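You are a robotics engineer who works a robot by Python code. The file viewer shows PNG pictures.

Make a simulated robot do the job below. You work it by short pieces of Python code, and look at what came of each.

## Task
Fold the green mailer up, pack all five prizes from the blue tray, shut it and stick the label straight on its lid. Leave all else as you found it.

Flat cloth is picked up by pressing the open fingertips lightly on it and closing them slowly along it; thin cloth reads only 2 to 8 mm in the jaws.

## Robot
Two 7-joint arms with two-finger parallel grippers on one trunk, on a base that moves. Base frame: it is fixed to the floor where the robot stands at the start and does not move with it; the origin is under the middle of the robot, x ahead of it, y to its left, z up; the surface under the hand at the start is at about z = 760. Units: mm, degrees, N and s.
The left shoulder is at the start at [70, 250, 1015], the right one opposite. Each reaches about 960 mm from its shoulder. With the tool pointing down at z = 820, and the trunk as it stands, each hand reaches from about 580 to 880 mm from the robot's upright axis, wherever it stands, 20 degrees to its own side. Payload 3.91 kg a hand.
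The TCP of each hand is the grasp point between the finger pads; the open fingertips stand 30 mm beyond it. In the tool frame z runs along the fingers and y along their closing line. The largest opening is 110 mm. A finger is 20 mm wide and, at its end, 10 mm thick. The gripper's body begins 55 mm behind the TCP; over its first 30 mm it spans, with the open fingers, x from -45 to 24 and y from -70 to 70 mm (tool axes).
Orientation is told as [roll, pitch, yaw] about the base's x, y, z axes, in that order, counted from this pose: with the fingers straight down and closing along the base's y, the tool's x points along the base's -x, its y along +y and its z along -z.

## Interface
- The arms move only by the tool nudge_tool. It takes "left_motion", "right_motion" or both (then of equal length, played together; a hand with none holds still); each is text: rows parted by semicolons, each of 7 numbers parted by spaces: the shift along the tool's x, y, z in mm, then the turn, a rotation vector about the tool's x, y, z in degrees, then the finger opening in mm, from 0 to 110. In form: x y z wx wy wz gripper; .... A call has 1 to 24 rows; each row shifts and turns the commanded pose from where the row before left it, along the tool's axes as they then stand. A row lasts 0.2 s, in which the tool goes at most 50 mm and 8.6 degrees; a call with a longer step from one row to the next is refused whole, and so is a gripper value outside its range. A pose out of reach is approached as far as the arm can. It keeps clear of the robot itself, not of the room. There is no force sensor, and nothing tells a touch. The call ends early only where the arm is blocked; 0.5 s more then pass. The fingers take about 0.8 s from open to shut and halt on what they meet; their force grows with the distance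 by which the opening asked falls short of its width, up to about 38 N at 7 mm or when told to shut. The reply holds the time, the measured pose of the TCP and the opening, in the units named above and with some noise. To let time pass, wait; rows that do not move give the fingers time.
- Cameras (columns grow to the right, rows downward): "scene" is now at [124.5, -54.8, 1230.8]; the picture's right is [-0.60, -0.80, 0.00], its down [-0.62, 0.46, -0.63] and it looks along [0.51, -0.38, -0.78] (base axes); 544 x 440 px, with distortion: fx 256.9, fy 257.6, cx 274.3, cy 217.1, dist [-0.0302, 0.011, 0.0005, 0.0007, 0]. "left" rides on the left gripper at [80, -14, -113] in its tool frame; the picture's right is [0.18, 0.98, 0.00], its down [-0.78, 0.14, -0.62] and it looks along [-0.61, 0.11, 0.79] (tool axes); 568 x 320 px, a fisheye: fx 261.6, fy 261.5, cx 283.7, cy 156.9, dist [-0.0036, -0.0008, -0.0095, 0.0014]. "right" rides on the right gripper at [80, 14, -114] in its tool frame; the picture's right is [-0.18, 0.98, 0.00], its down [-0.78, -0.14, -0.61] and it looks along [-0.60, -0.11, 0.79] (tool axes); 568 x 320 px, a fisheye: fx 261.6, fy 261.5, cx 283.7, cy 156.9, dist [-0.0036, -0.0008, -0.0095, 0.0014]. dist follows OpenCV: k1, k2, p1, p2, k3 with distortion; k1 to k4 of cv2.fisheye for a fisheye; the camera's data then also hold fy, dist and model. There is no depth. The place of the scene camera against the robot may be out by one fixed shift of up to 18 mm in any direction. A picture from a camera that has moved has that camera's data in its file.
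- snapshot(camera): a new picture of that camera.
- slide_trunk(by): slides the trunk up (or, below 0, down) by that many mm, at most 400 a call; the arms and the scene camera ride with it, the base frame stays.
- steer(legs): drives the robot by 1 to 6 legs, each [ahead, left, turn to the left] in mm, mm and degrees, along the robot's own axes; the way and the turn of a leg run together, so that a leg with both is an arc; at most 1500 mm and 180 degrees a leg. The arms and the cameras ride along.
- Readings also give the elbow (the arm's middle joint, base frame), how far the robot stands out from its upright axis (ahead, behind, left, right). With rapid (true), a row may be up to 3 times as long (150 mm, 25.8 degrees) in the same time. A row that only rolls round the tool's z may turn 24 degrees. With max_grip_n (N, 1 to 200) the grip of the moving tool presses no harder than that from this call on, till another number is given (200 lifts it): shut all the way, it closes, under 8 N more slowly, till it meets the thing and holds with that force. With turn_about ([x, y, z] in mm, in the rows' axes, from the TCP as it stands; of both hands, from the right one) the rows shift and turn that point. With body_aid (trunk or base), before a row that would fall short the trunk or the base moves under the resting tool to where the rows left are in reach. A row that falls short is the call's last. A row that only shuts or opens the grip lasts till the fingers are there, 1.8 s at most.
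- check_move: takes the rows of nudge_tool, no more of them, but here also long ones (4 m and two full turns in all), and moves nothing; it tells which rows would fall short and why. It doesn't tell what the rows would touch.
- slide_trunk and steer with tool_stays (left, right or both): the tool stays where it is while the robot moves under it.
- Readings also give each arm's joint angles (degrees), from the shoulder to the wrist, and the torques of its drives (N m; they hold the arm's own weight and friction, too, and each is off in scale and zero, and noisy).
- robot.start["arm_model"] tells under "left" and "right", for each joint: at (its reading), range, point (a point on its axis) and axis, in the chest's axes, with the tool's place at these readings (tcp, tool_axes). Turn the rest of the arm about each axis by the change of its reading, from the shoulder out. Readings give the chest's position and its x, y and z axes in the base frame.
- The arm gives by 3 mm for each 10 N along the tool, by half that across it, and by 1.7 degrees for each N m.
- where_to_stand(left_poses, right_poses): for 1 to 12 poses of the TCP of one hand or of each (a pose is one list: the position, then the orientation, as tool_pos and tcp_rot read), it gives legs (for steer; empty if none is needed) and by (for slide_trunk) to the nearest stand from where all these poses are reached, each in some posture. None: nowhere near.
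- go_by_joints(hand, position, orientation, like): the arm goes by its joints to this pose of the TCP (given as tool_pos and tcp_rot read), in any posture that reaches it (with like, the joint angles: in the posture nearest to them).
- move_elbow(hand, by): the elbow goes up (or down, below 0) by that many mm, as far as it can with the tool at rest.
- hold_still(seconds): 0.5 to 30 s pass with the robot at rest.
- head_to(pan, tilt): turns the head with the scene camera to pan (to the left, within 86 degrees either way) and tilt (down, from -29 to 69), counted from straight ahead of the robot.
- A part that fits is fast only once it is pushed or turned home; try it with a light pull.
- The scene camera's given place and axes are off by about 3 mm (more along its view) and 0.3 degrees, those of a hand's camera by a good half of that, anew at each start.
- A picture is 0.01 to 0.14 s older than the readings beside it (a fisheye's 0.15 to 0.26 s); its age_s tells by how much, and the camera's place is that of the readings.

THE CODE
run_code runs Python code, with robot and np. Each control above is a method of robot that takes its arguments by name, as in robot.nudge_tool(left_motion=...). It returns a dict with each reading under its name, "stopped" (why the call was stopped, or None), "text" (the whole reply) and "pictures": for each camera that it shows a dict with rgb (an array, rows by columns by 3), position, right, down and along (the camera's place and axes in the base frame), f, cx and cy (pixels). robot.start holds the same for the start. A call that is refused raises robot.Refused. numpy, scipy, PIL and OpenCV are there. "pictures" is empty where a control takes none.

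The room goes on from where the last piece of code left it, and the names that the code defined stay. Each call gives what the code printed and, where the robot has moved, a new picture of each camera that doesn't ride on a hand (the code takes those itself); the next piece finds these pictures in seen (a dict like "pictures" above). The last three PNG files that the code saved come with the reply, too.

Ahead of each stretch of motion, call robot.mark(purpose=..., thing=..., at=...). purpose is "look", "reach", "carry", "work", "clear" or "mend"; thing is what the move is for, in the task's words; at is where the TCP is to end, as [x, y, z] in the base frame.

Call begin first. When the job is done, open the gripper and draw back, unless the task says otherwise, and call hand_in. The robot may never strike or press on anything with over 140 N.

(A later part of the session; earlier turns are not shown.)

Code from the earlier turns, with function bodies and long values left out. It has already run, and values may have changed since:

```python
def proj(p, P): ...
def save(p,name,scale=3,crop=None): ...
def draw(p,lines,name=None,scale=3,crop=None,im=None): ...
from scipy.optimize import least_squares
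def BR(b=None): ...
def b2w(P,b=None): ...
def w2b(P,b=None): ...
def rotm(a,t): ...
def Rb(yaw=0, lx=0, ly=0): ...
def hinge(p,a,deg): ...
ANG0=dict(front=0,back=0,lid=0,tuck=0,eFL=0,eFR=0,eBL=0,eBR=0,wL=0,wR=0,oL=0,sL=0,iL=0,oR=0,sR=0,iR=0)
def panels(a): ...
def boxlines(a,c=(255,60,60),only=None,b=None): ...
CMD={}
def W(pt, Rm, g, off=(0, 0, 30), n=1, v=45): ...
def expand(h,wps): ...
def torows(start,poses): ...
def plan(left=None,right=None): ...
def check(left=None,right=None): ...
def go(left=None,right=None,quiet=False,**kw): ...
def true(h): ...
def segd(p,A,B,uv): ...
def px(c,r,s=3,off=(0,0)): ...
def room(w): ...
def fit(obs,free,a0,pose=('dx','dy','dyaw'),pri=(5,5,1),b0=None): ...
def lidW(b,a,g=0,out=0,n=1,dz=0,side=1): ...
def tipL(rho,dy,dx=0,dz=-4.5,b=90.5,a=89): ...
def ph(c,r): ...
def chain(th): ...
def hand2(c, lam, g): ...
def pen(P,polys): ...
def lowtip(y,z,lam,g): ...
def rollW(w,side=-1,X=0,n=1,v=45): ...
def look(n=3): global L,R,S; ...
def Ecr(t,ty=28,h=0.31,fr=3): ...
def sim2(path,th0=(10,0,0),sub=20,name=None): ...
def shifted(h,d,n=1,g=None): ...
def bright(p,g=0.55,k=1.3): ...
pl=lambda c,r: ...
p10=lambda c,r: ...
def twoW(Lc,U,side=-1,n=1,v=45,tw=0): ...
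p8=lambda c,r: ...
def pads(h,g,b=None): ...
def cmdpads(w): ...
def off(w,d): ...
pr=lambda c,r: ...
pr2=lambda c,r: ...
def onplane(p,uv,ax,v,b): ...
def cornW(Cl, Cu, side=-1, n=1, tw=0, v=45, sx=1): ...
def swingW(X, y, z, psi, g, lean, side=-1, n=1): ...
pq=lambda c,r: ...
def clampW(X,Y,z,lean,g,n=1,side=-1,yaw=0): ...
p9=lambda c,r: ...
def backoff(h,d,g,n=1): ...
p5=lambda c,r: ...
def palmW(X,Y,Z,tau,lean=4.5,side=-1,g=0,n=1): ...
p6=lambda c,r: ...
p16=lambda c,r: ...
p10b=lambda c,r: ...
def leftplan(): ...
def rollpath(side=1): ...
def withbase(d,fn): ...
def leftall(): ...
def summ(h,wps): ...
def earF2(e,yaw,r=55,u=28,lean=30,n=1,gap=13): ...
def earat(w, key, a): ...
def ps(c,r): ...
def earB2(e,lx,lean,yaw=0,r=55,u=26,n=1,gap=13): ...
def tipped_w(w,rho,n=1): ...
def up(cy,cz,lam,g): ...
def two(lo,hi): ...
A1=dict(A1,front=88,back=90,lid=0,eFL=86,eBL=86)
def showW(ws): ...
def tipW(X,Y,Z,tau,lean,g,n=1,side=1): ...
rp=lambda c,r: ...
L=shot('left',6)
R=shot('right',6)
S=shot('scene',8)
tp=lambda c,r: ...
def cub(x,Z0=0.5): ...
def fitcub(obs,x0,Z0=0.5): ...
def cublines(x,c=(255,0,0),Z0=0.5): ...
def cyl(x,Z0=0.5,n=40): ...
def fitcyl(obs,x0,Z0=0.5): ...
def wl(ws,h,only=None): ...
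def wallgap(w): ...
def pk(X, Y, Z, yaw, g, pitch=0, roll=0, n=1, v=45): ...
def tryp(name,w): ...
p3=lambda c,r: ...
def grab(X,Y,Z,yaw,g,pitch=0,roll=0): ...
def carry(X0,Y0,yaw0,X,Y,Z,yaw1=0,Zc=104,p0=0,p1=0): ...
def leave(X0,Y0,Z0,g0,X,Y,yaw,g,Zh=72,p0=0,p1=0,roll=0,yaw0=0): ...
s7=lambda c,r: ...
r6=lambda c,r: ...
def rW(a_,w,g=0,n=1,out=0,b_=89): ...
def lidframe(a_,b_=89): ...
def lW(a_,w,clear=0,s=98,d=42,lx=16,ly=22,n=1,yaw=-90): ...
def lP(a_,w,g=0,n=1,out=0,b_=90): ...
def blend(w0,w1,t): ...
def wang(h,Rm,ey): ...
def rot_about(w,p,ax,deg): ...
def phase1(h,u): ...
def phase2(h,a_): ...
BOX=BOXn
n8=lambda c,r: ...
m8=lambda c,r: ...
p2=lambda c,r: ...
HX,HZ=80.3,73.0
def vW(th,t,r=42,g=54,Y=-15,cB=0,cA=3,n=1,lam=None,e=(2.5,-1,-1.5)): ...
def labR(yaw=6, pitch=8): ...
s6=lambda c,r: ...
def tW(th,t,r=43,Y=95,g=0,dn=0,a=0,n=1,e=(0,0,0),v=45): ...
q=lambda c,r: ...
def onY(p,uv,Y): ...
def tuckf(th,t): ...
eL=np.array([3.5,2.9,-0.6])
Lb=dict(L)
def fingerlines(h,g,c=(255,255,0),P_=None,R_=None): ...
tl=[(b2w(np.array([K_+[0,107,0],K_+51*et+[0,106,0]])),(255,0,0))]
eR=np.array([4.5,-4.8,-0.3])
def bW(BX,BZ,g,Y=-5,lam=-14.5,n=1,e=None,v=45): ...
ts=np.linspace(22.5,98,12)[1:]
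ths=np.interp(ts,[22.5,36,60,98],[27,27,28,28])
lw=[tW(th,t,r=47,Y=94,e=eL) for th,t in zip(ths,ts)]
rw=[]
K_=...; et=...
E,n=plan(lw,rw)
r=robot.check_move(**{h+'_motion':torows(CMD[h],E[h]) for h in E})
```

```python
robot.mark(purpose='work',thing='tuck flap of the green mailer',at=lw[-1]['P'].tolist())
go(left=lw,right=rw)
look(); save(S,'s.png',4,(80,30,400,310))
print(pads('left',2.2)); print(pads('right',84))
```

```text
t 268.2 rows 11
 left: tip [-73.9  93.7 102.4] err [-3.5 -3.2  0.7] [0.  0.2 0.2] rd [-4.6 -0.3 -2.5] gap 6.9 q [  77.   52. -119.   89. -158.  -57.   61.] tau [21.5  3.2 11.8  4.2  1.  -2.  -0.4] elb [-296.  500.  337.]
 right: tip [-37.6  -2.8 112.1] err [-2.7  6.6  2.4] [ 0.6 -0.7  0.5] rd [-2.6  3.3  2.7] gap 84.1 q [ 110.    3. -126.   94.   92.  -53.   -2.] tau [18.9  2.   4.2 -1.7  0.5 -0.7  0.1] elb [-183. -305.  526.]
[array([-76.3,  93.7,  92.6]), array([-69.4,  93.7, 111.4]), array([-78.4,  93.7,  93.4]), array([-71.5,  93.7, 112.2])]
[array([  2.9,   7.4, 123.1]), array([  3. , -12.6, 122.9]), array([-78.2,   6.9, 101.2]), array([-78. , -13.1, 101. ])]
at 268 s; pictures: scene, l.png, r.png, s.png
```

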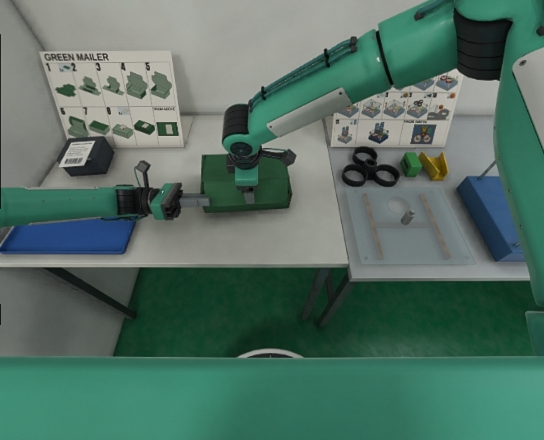

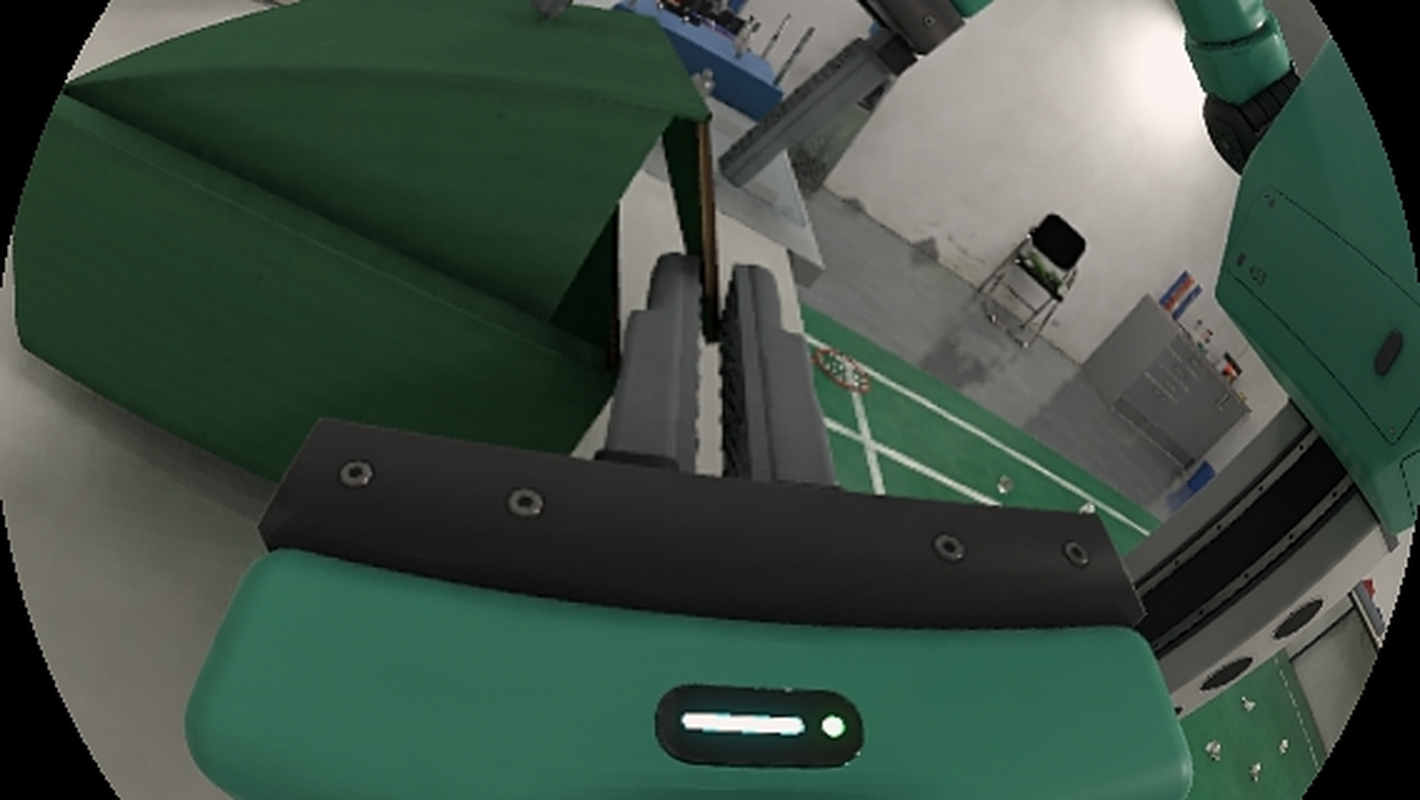

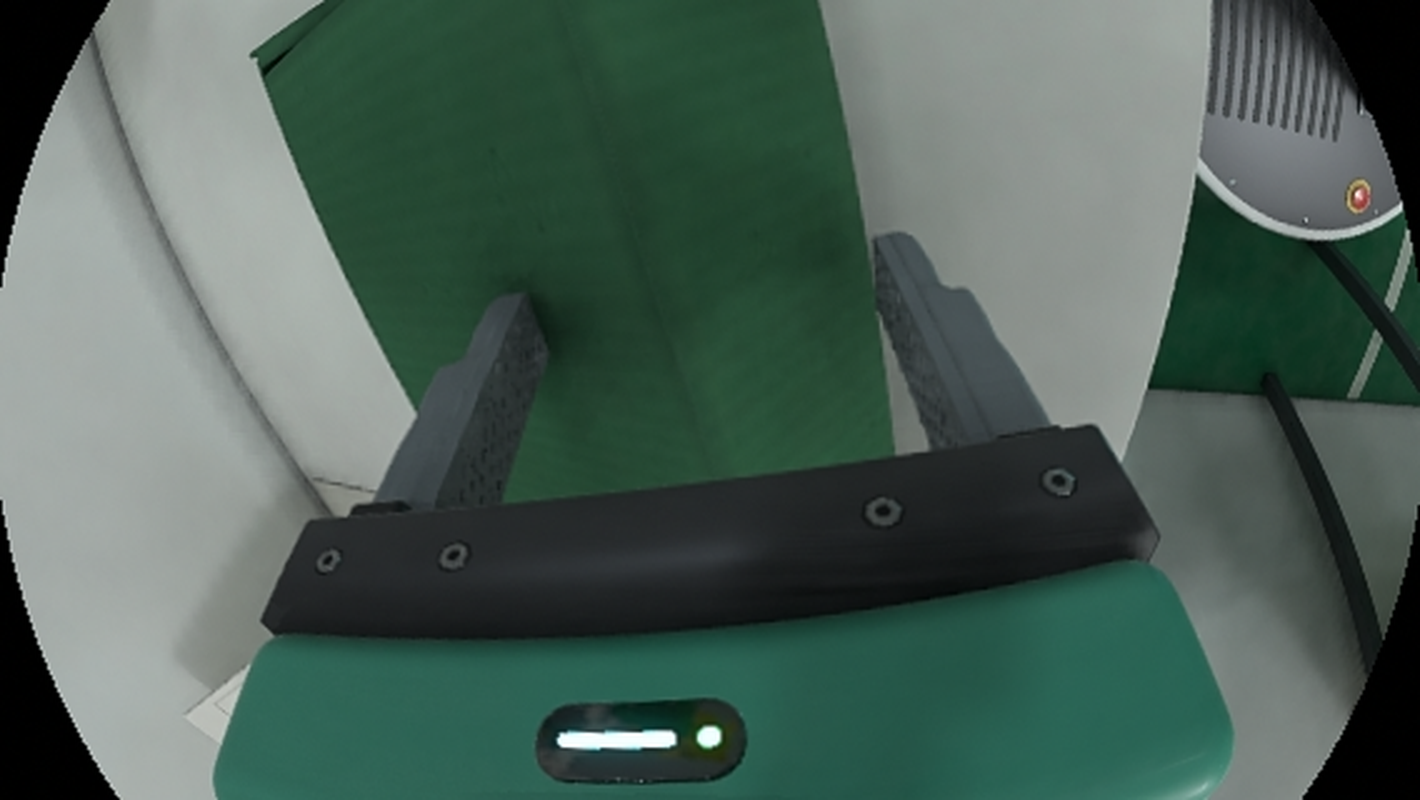

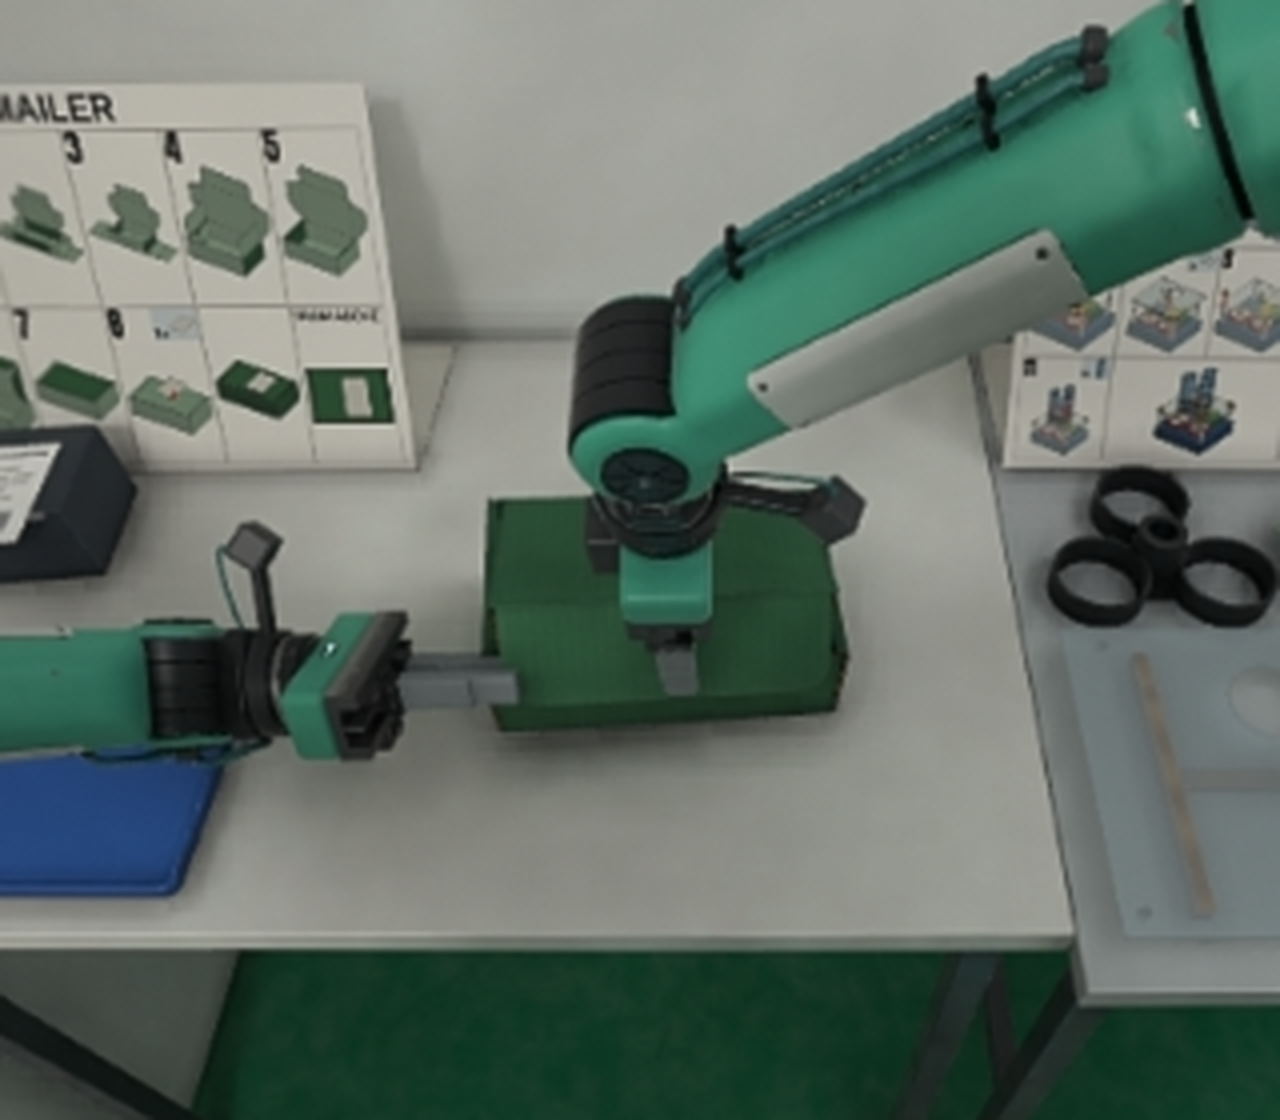

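```python
LT2=L; ST2=S; RT2=R
def br(p,g=0.55): 
    o=dict(p); o['rgb']=np.clip((np.asarray(p['rgb'])/255.)**g*255*1.1,0,255); return o
save(br(L),'a.png',4,(0,0,380,220))
save(br(S),'b.png',10,(170,140,310,230))
save(br(L),'c.png',9,(200,20,340,170))
```

```text
at 268 s; pictures: a.png, b.png, c.png
```

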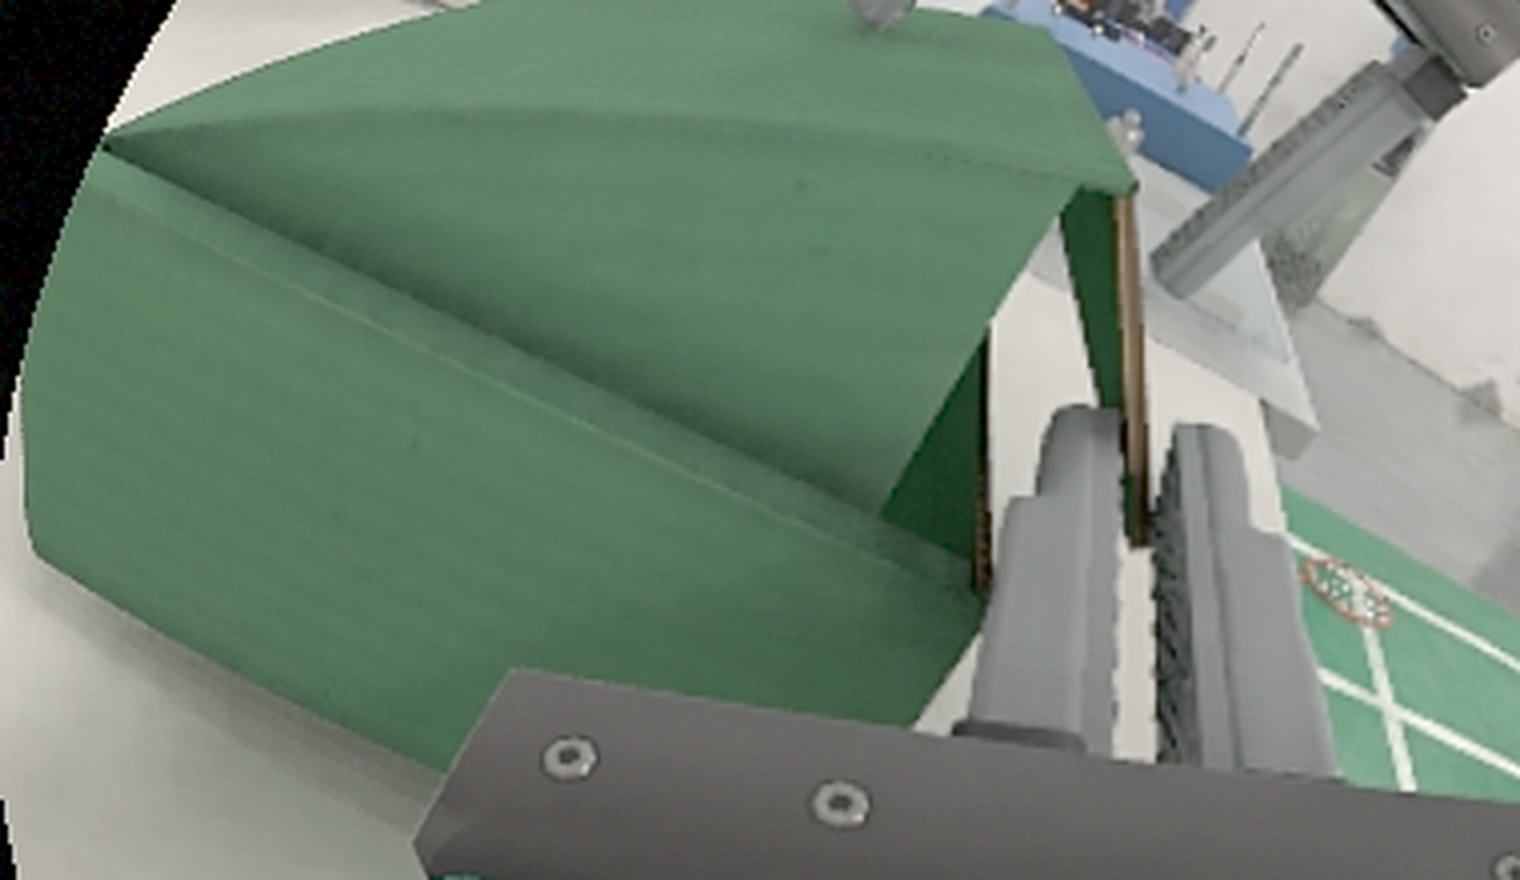

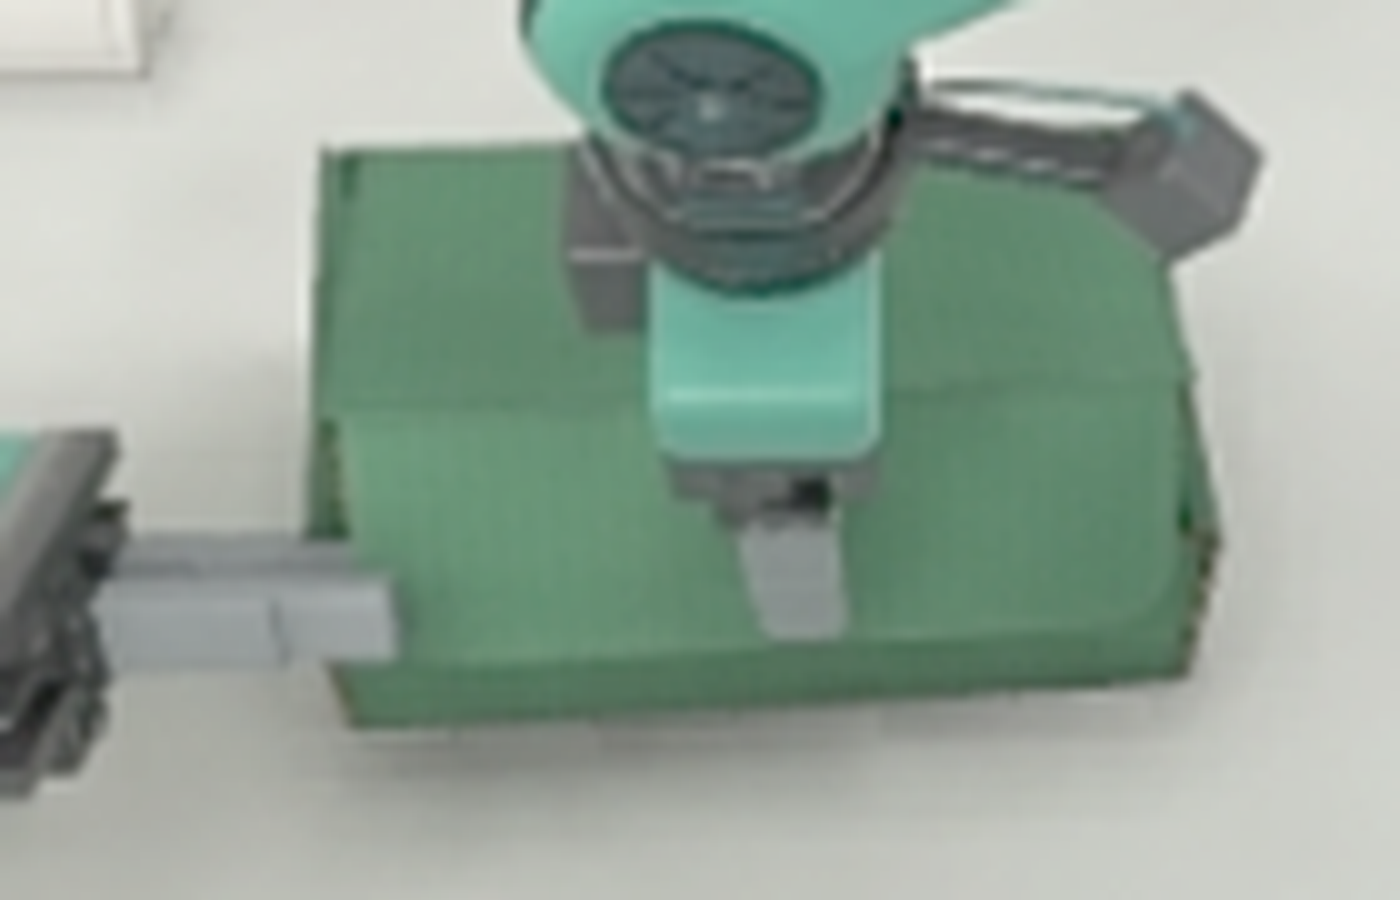

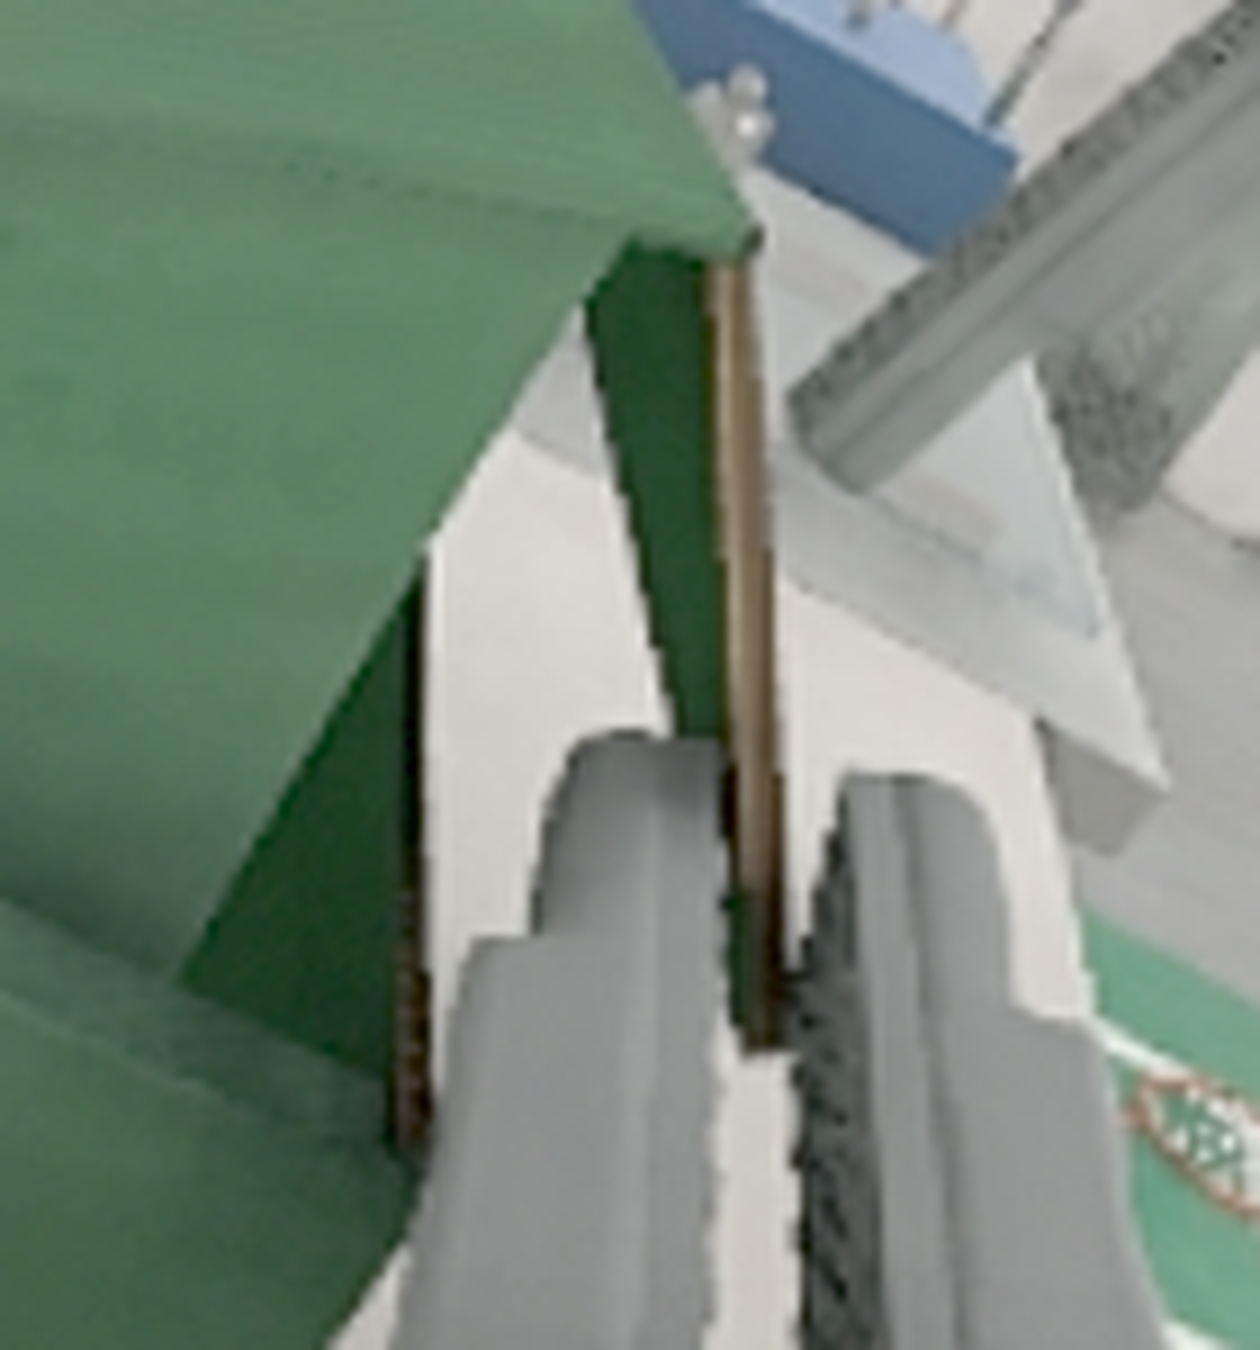

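```python
def panels2(a):
    P=panels0(a); return P
if 'panels0' not in globals(): panels0=panels
# refined lid, tuck and wing sizes
def panels(a):
    a={**ANG0,**a}; P=panels0(a)
    def add(n,T,pts): P[n]=(np.c_[np.array(pts,float),np.zeros(len(pts)),np.ones(len(pts))]@T.T)[:,:3]
    Tb=hinge((79,0,0),(0,-1,0),a['back']); Tl=Tb@hinge((152.5,0,0),(0,-1,0),a['lid']); add('lid',Tl,[(152.5,-112),(309,-112),(309,112),(152.5,112)])
    Tt=Tl@hinge((309,0,0),(0,-1,0),a['tuck']); add('tuck',Tt,[(309,-107),(360,-106),(371,-101),(375.5,-90),(375.5,90),(371,101),(360,106),(309,107)])
    for s,k in((1,'L'),(-1,'R')):
        add('w'+k,Tl@hinge((0,s*112,0),(s,0,0),a['w'+k]),[(156,s*112),(157,s*122),(168,s*141),(190,s*160),(220,s*176),(281,s*176),(302.5,s*112)])
    return P
qs=lambda c,r: px(c,r,10,(170,140)); ql=lambda c,r: px(c,r,4,(0,0))
obs=[(S,'base',3,qs(352,728)),(S,'base',0,qs(1188,678)),(S,'oL',2,qs(321,148)),(S,'oR',3,qs(1222,540)),
     (S,'lid',2,qs(316,416)),(S,'lid',1,qs(1195,374)),(S,'tuck',(3,4),qs(500,664)),(S,'tuck',(3,4),qs(1000,634)),
     (L,'lid',2,ql(1130,187)),(L,'lid',1,ql(1043,32)),(L,'base',2,ql(36,552)),(L,'oL',(0,1),ql(440,770)),(L,'oL',(2,3),ql(500,385)),(L,'oL',(2,3),ql(900,575)),
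     (L,'tuck',(6,7),ql(1135,400)),(L,'front',(1,2),ql(983,400)),(L,'wL',(5,6),ql(880,515)),(L,'oL',(0,3),ql(930,700))]
A3,b3=fit(obs,['lid','tuck'],{**A1,'lid':68,'tuck':75},pri=(40,40,10))
draw(br(L),boxlines(A3,only=['lid','tuck','wL','front','oL'],b=b3),'a.png',4,(0,0,380,220))
draw(br(S),boxlines(A3,only=['lid','tuck','wL','front','oL','oR'],b=b3),'b.png',10,(170,140,310,230))
print(b3)
```

```text
{'lid': 67.3, 'tuck': 67.6, 'dx': 29.9, 'dy': -3.9, 'dyaw': 5.4} res [  7.3   4.9   6.5   2.6   6.9   6.7   5.5   0.9   5.3  -0.2   4.6  -2.9   0.1  -1.1 -16.2   1.7   2.5  -6.4  24.   12.8  -6.  -14.9  -7.1  -0.    0.3   0.1
   1.3]
{'o': array([ 467.31, -374.96,  762.84]), 'yaw': np.float64(2.2820586981653483)}
at 268 s; pictures: a.png, b.png
```

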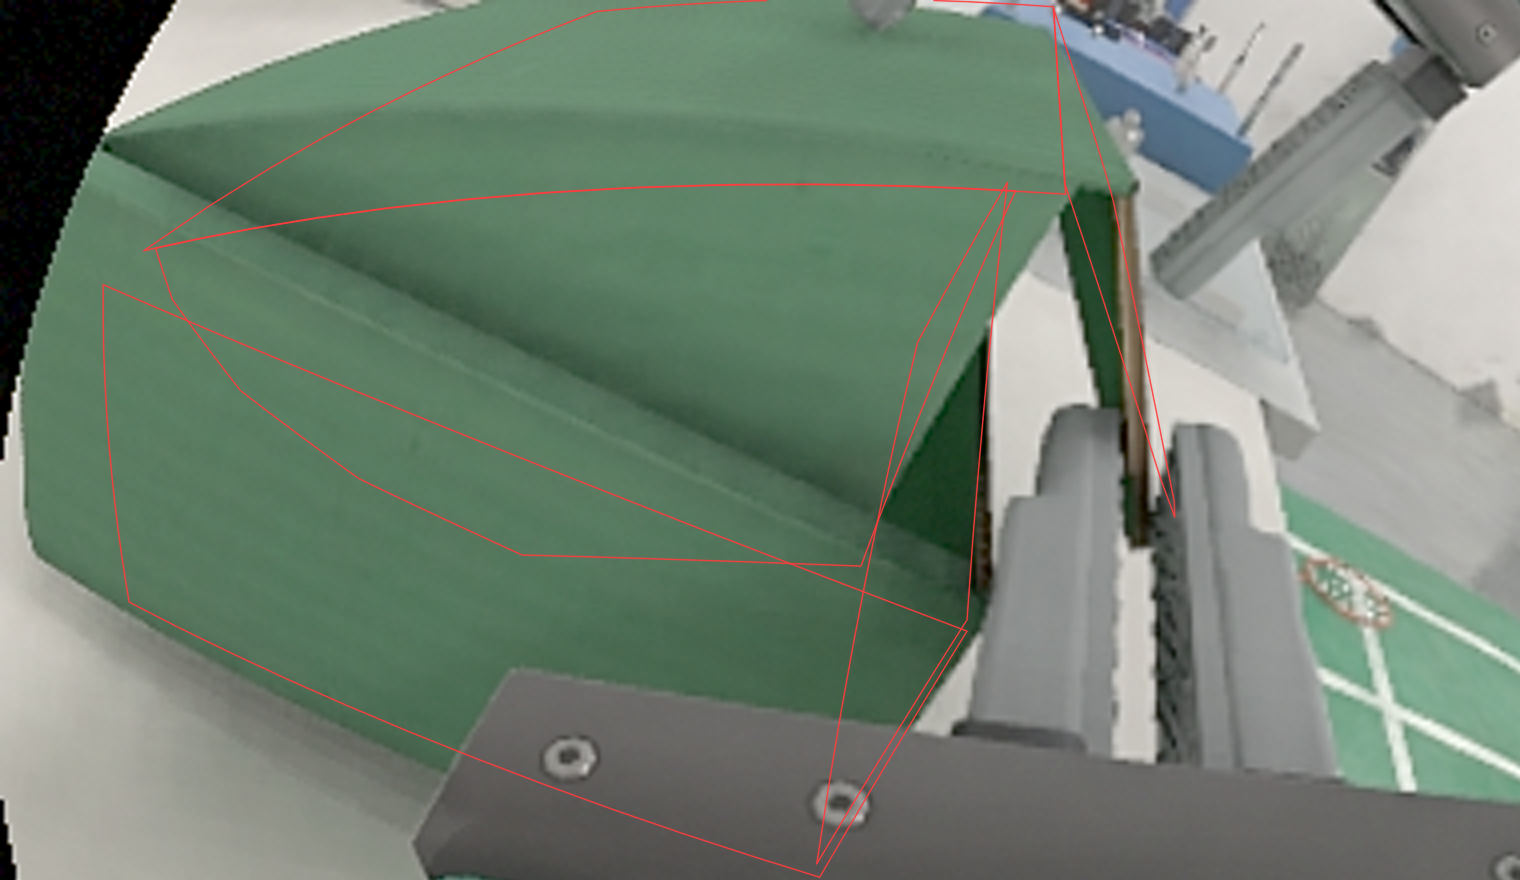

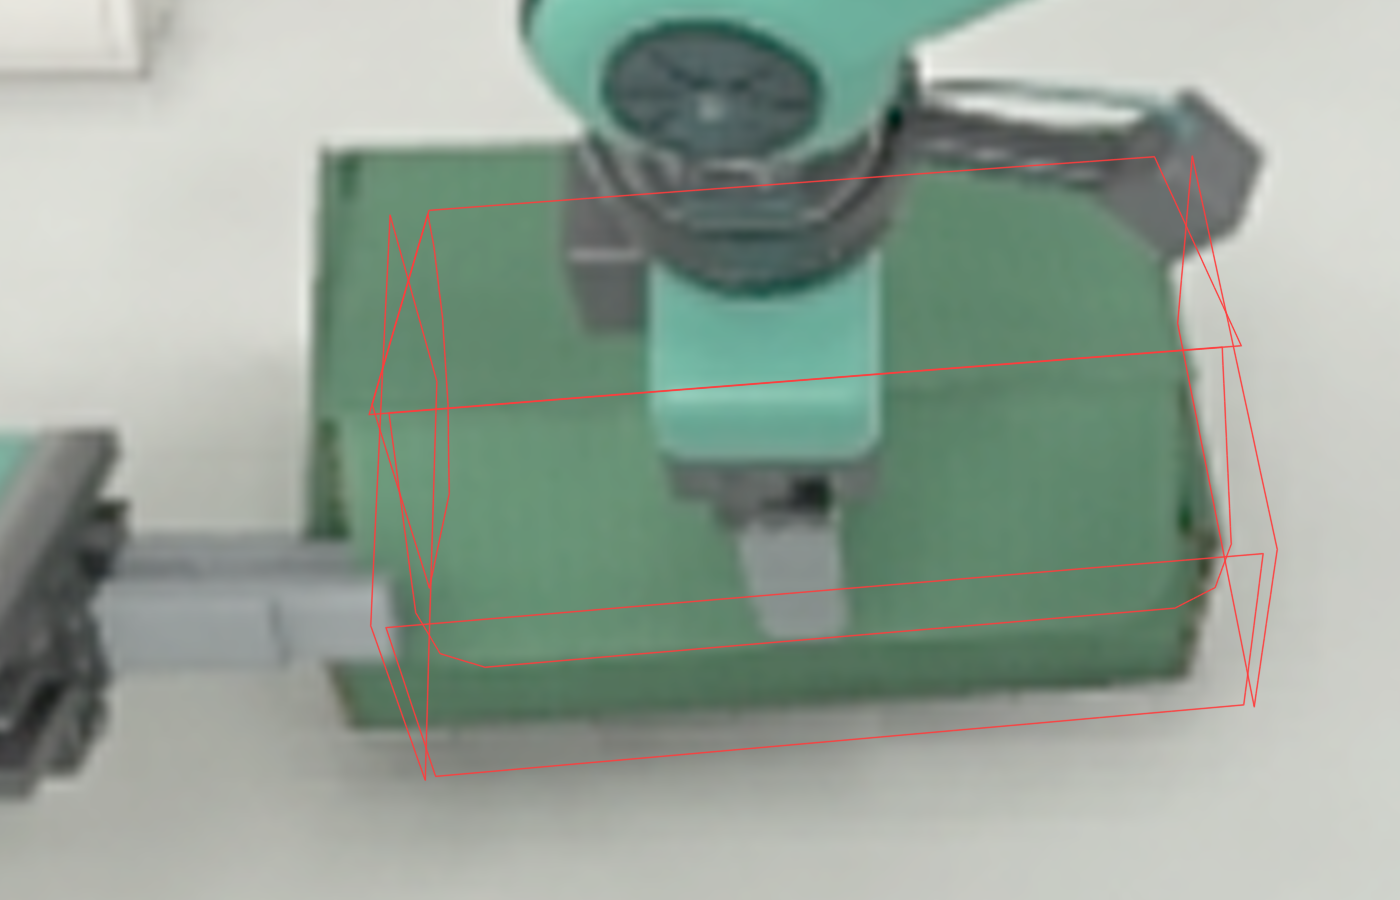

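```python
def fit6(obs,free,a0,b0=None,pri=(50,50,30,10,15,15)):
    b0=b0 or BOX
    def mk(x):
        a={**a0,**dict(zip(free,x))}; d=x[len(free):]
        Rm=rotm([0,0,1],np.radians(d[3]))@rotm([0,1,0],np.radians(d[4]))@rotm([1,0,0],np.radians(d[5]))
        return a,{k:b2w(v@Rm.T+d[:3],b0) for k,v in panels(a).items()}
    def res(x):
        a,P=mk(x); o=[]
        for p,n,v,uv in obs:
            uv=np.asarray(uv,float)
            if isinstance(v,tuple): o.append(segd(p,P[n][v[0]],P[n][v[1]],uv))
            else: o+=list(proj(p,[P[n][v]])[0]-uv)
        return np.r_[o,x[len(free):]/np.array(pri),(x[:len(free)]-[a0.get(k,0) for k in free])/60]
    s=least_squares(res,np.r_[[a0.get(k,0) for k in free],np.zeros(6)].astype(float))
    print({k:round(float(v),1) for k,v in zip(list(free)+['dx','dy','dz','yaw','pitch','roll'],s.x)},'res',s.fun[:-len(s.x)].round(1)); return mk(s.x)
def plines(P,only,c=(255,60,60)): return [(np.r_[P[n],P[n][:1]],c) for n in only]
A3,P3=fit6(obs,['lid','tuck'],{**A1,'lid':68,'tuck':75})
draw(br(L),plines(P3,['lid','tuck','wL','front','oL']),'a.png',4,(0,0,380,220))
draw(br(S),plines(P3,['lid','tuck','wL','front','oL','oR']),'b.png',10,(170,140,310,230))
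for n in['base','lid','tuck','front']: print(n,w2b(P3[n]).round(1).tolist())
```

```text
{'lid': 70.3, 'tuck': 73.4, 'dx': 38.0, 'dy': 16.5, 'dz': 12.8, 'yaw': 6.1, 'pitch': -4.6, 'roll': 3.9} res [ 0.   0.2 -0.4  0.2 -0.1 -0.2  0.1  0.1  0.8 -0.3  0.6  0.  -0.8 -0.7  0.3  0.3  0.   0.3 -0.2  0.  -0.4 -0.6  0.1 -0.2  0.5  1.  -0.3]
base [[-26.6, -113.8, -2.1], [130.0, -97.1, 10.7], [102.6, 146.8, 27.6], [-54.0, 130.1, 14.8]]
lid [[124.7, -91.7, 84.7], [-24.5, -111.4, 127.8], [-49.4, 110.7, 143.2], [99.8, 130.4, 100.0]]
tuck [[-25.0, -106.5, 128.2], [-52.8, -105.6, 85.4], [-59.3, -100.7, 76.5], [-63.0, -89.8, 73.4], [-83.0, 88.7, 85.8], [-81.7, 99.6, 90.3], [-76.3, 104.6, 99.9], [-48.8, 105.7, 142.8]]
front [[-27.0, -110.8, -1.9], [-33.5, -116.5, 69.6], [-60.1, 121.5, 86.1], [-53.6, 127.1, 14.6]]
at 268 s; pictures: a.png, b.png
```

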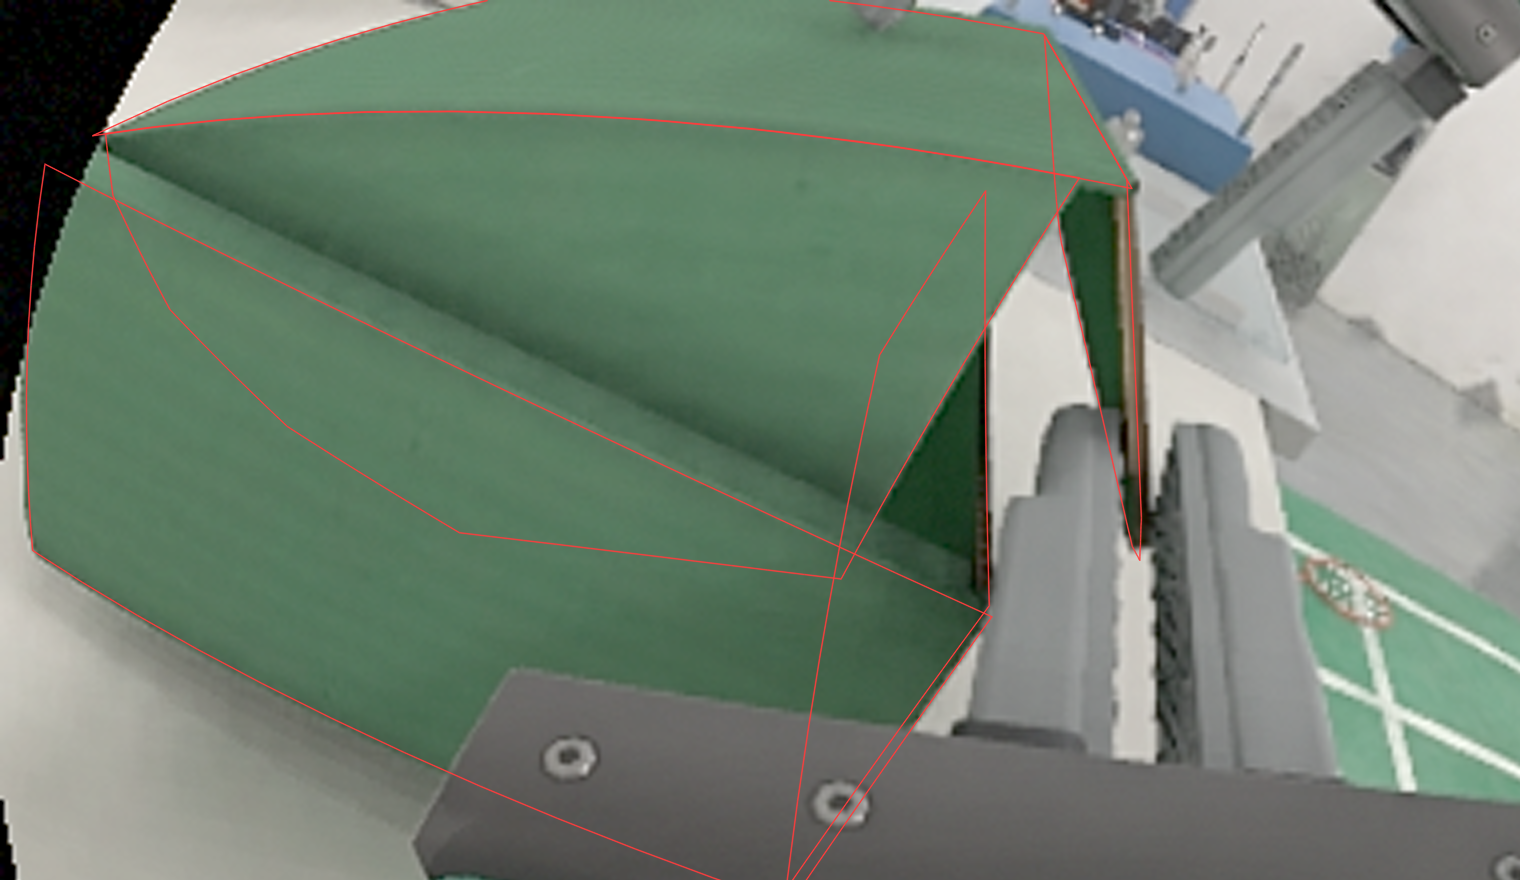

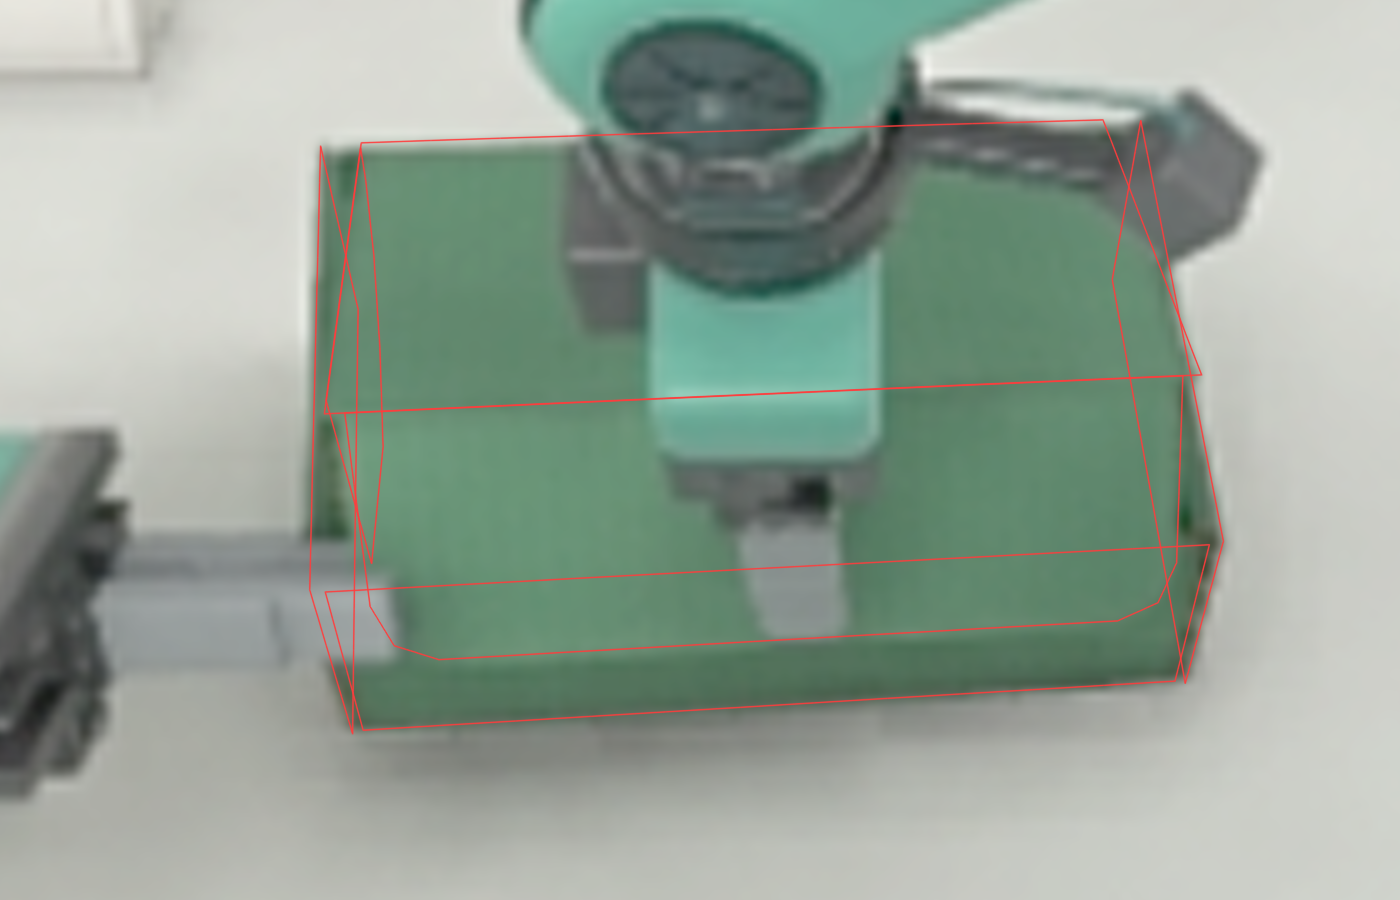

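```python
def frame_of(P):  # origin, axes of the tuck panel: e (to tip), y, n
    t=P['tuck']; o=(t[0]+t[7])/2; y=t[7]-t[0]; y/=np.linalg.norm(y); e=(t[3]+t[4])/2-o; e/=np.linalg.norm(e); return o,e,y,np.cross(y,e)
o_,e_,y_,n_=frame_of(P3); print('n',(n_@BR()).round(2))
P_,R_=true('left')
for x in(-10,10):
    for s in(-1,1):
        p=P_+R_@[x,s*6.9/2,30]-o_; print('left pad r,Y,n',np.array([p@e_,p@y_,p@n_]).round(1))
P_,R_=true('right')
l_=P3['lid']; h_=(l_[0]+l_[3])/2; es=(l_[1]+l_[2])/2-h_; es/=np.linalg.norm(es); nl=np.cross(y_,es)
for x in(-10,10):
    for s in(-1,1):
        p=P_+R_@[x,s*42,30]; print('right pad: tuck r,Y,n',np.array([(p-o_)@e_,(p-o_)@y_,(p-o_)@n_]).round(1),' lid s,n',np.array([(p-h_)@es,(p-h_)@nl]).round(1))
# flat frame that keeps the front right corner
BOX3=dict(BOX); c0=P3['base'][0]; d=P3['base'][3]-c0; yaw4=np.degrees(np.arctan2(-d[0],d[1]))
B4={'o':np.array([0,0,762.84]),'yaw':yaw4}; B4['o'][:2]=(c0-BR(B4)@[-79,-123,0])[:2]; print(B4)
```

```text
n [-0.83 -0.13  0.54]
left pad r,Y,n [56.6 94.5 -4.8]
left pad r,Y,n [58.1 95.3  1.9]
left pad r,Y,n [37.1 95.  -0.5]
left pad r,Y,n [38.6 95.9  6.2]
right pad: tuck r,Y,n [-11.2   2.4 -40.8]  lid s,n [114.2  -0.9]
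right pad: tuck r,Y,n [51.2  9.5 15. ]  lid s,n [185.4 -44.8]
right pad: tuck r,Y,n [-11.1 -17.4 -38.5]  lid s,n [116.5  -0.4]
right pad: tuck r,Y,n [ 51.3 -10.4  17.3]  lid s,n [187.7 -44.3]
{'o': array([ 476.76, -354.23,  762.84]), 'yaw': np.float64(3.2965362212447666)}
at 268 s; pictures: none, as the robot has not moved
```

```python
BOX['o']=B4['o'].copy(); BOX['yaw']=B4['yaw']
def lidpt(th,s,c=0):
    t_=np.radians(th); return np.array([HX-s*np.cos(t_),HZ+s*np.sin(t_)])+(1.1+c)*np.array([np.sin(t_),np.cos(t_)])
def VW(th,t,r=56,s=90,cB=0,cA=0,Y=10,n=1,e=None):
    K_,et,nt=tuckf(th,t); B=(K_+r*et+(1.1+cB)*nt)[[0,2]]; A_=lidpt(th,s,cA); d=A_-B
    return bW(B[0],B[1],np.linalg.norm(d),Y=Y,lam=-np.degrees(np.arctan2(d[1],d[0])),n=n,e=e)
eL=np.array([3.7,2.6,-0.6]); eR=np.array([3.9,-5.3,-0.3])
l1=tW(27,68,r=47.5,Y=95,e=eL,n=5)
r1=VW(27,68,r=52,cB=7,cA=2.5,n=3)
c=CMD['right']; rm=dict(P=c['P']+(r1['P']-c['P'])*0.4+[0,0,5],R=blend(c,r1,0.4),g=c['g']+(r1['g']-c['g'])*0.6,n=2)
showW([dict(CMD['left'],n=0),l1,dict(c,n=0),rm,r1])
E,n=plan([l1],[rm,r1]); r=robot.check_move(**{h+'_motion':torows(CMD[h],E[h]) for h in E}); print(n,r['text'])
robot.mark(purpose='mend',thing='green mailer',at=l1['P'].tolist())
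go(left=[l1],right=[rm,r1])
look(); save(S,'s.png',4,(80,30,400,310))
```

```text
tip [-99.1  91.3 101.7] z [-0.11 -0.99 -0.  ] x [ 0.34 -0.04  0.94] g 0.0 n 0
 tip [-91.3  97.6 112.3] z [ 0. -1.  0.] x [0.75 0.   0.66] g 0.0 n 5
 tip [-75.9 -18.7 109.5] z [ 0.25 -0.03 -0.97] x [-0.11 -0.99 -0.  ] g 84.0 n 0
 tip [-64.4  -9.3 117. ] z [ 0.15 -0.01 -0.99] x [-0.07 -1.    0.  ] g 96.9 n 2
 tip [-47.1   4.7 116.3] z [ 0.01 -0.   -1.  ] x [-0. -1. -0.] g 105.5 n 3
5 every row is in reach
t 269.8 rows 5
 left: tip [-94.3  95.4 113.8] err [-2.9 -2.2  1.4] [-0.3 -0.2 -0.2] rd [-5.9  0.1 -1.1] gap 2.4 q [  80.   53. -124.   93. -150.  -53.   84.] tau [18.5  0.7  8.5  2.5  0.4 -0.7 -0.1] elb [-286.  526.  348.]
 right: tip [-50.   10.7 119.4] err [-3.   6.   3.1] [ 0.  -0.2 -0.1] rd [-1.9  2.8  1.7] gap 104.9 q [ 102.    0. -119.   75.  110.  -66.  -29.] tau [24.7  1.3  7.4 -2.3 -0.   0.  -0. ] elb [-244. -278.  479.]
at 270 s; pictures: scene, l.png, r.png, s.png
```

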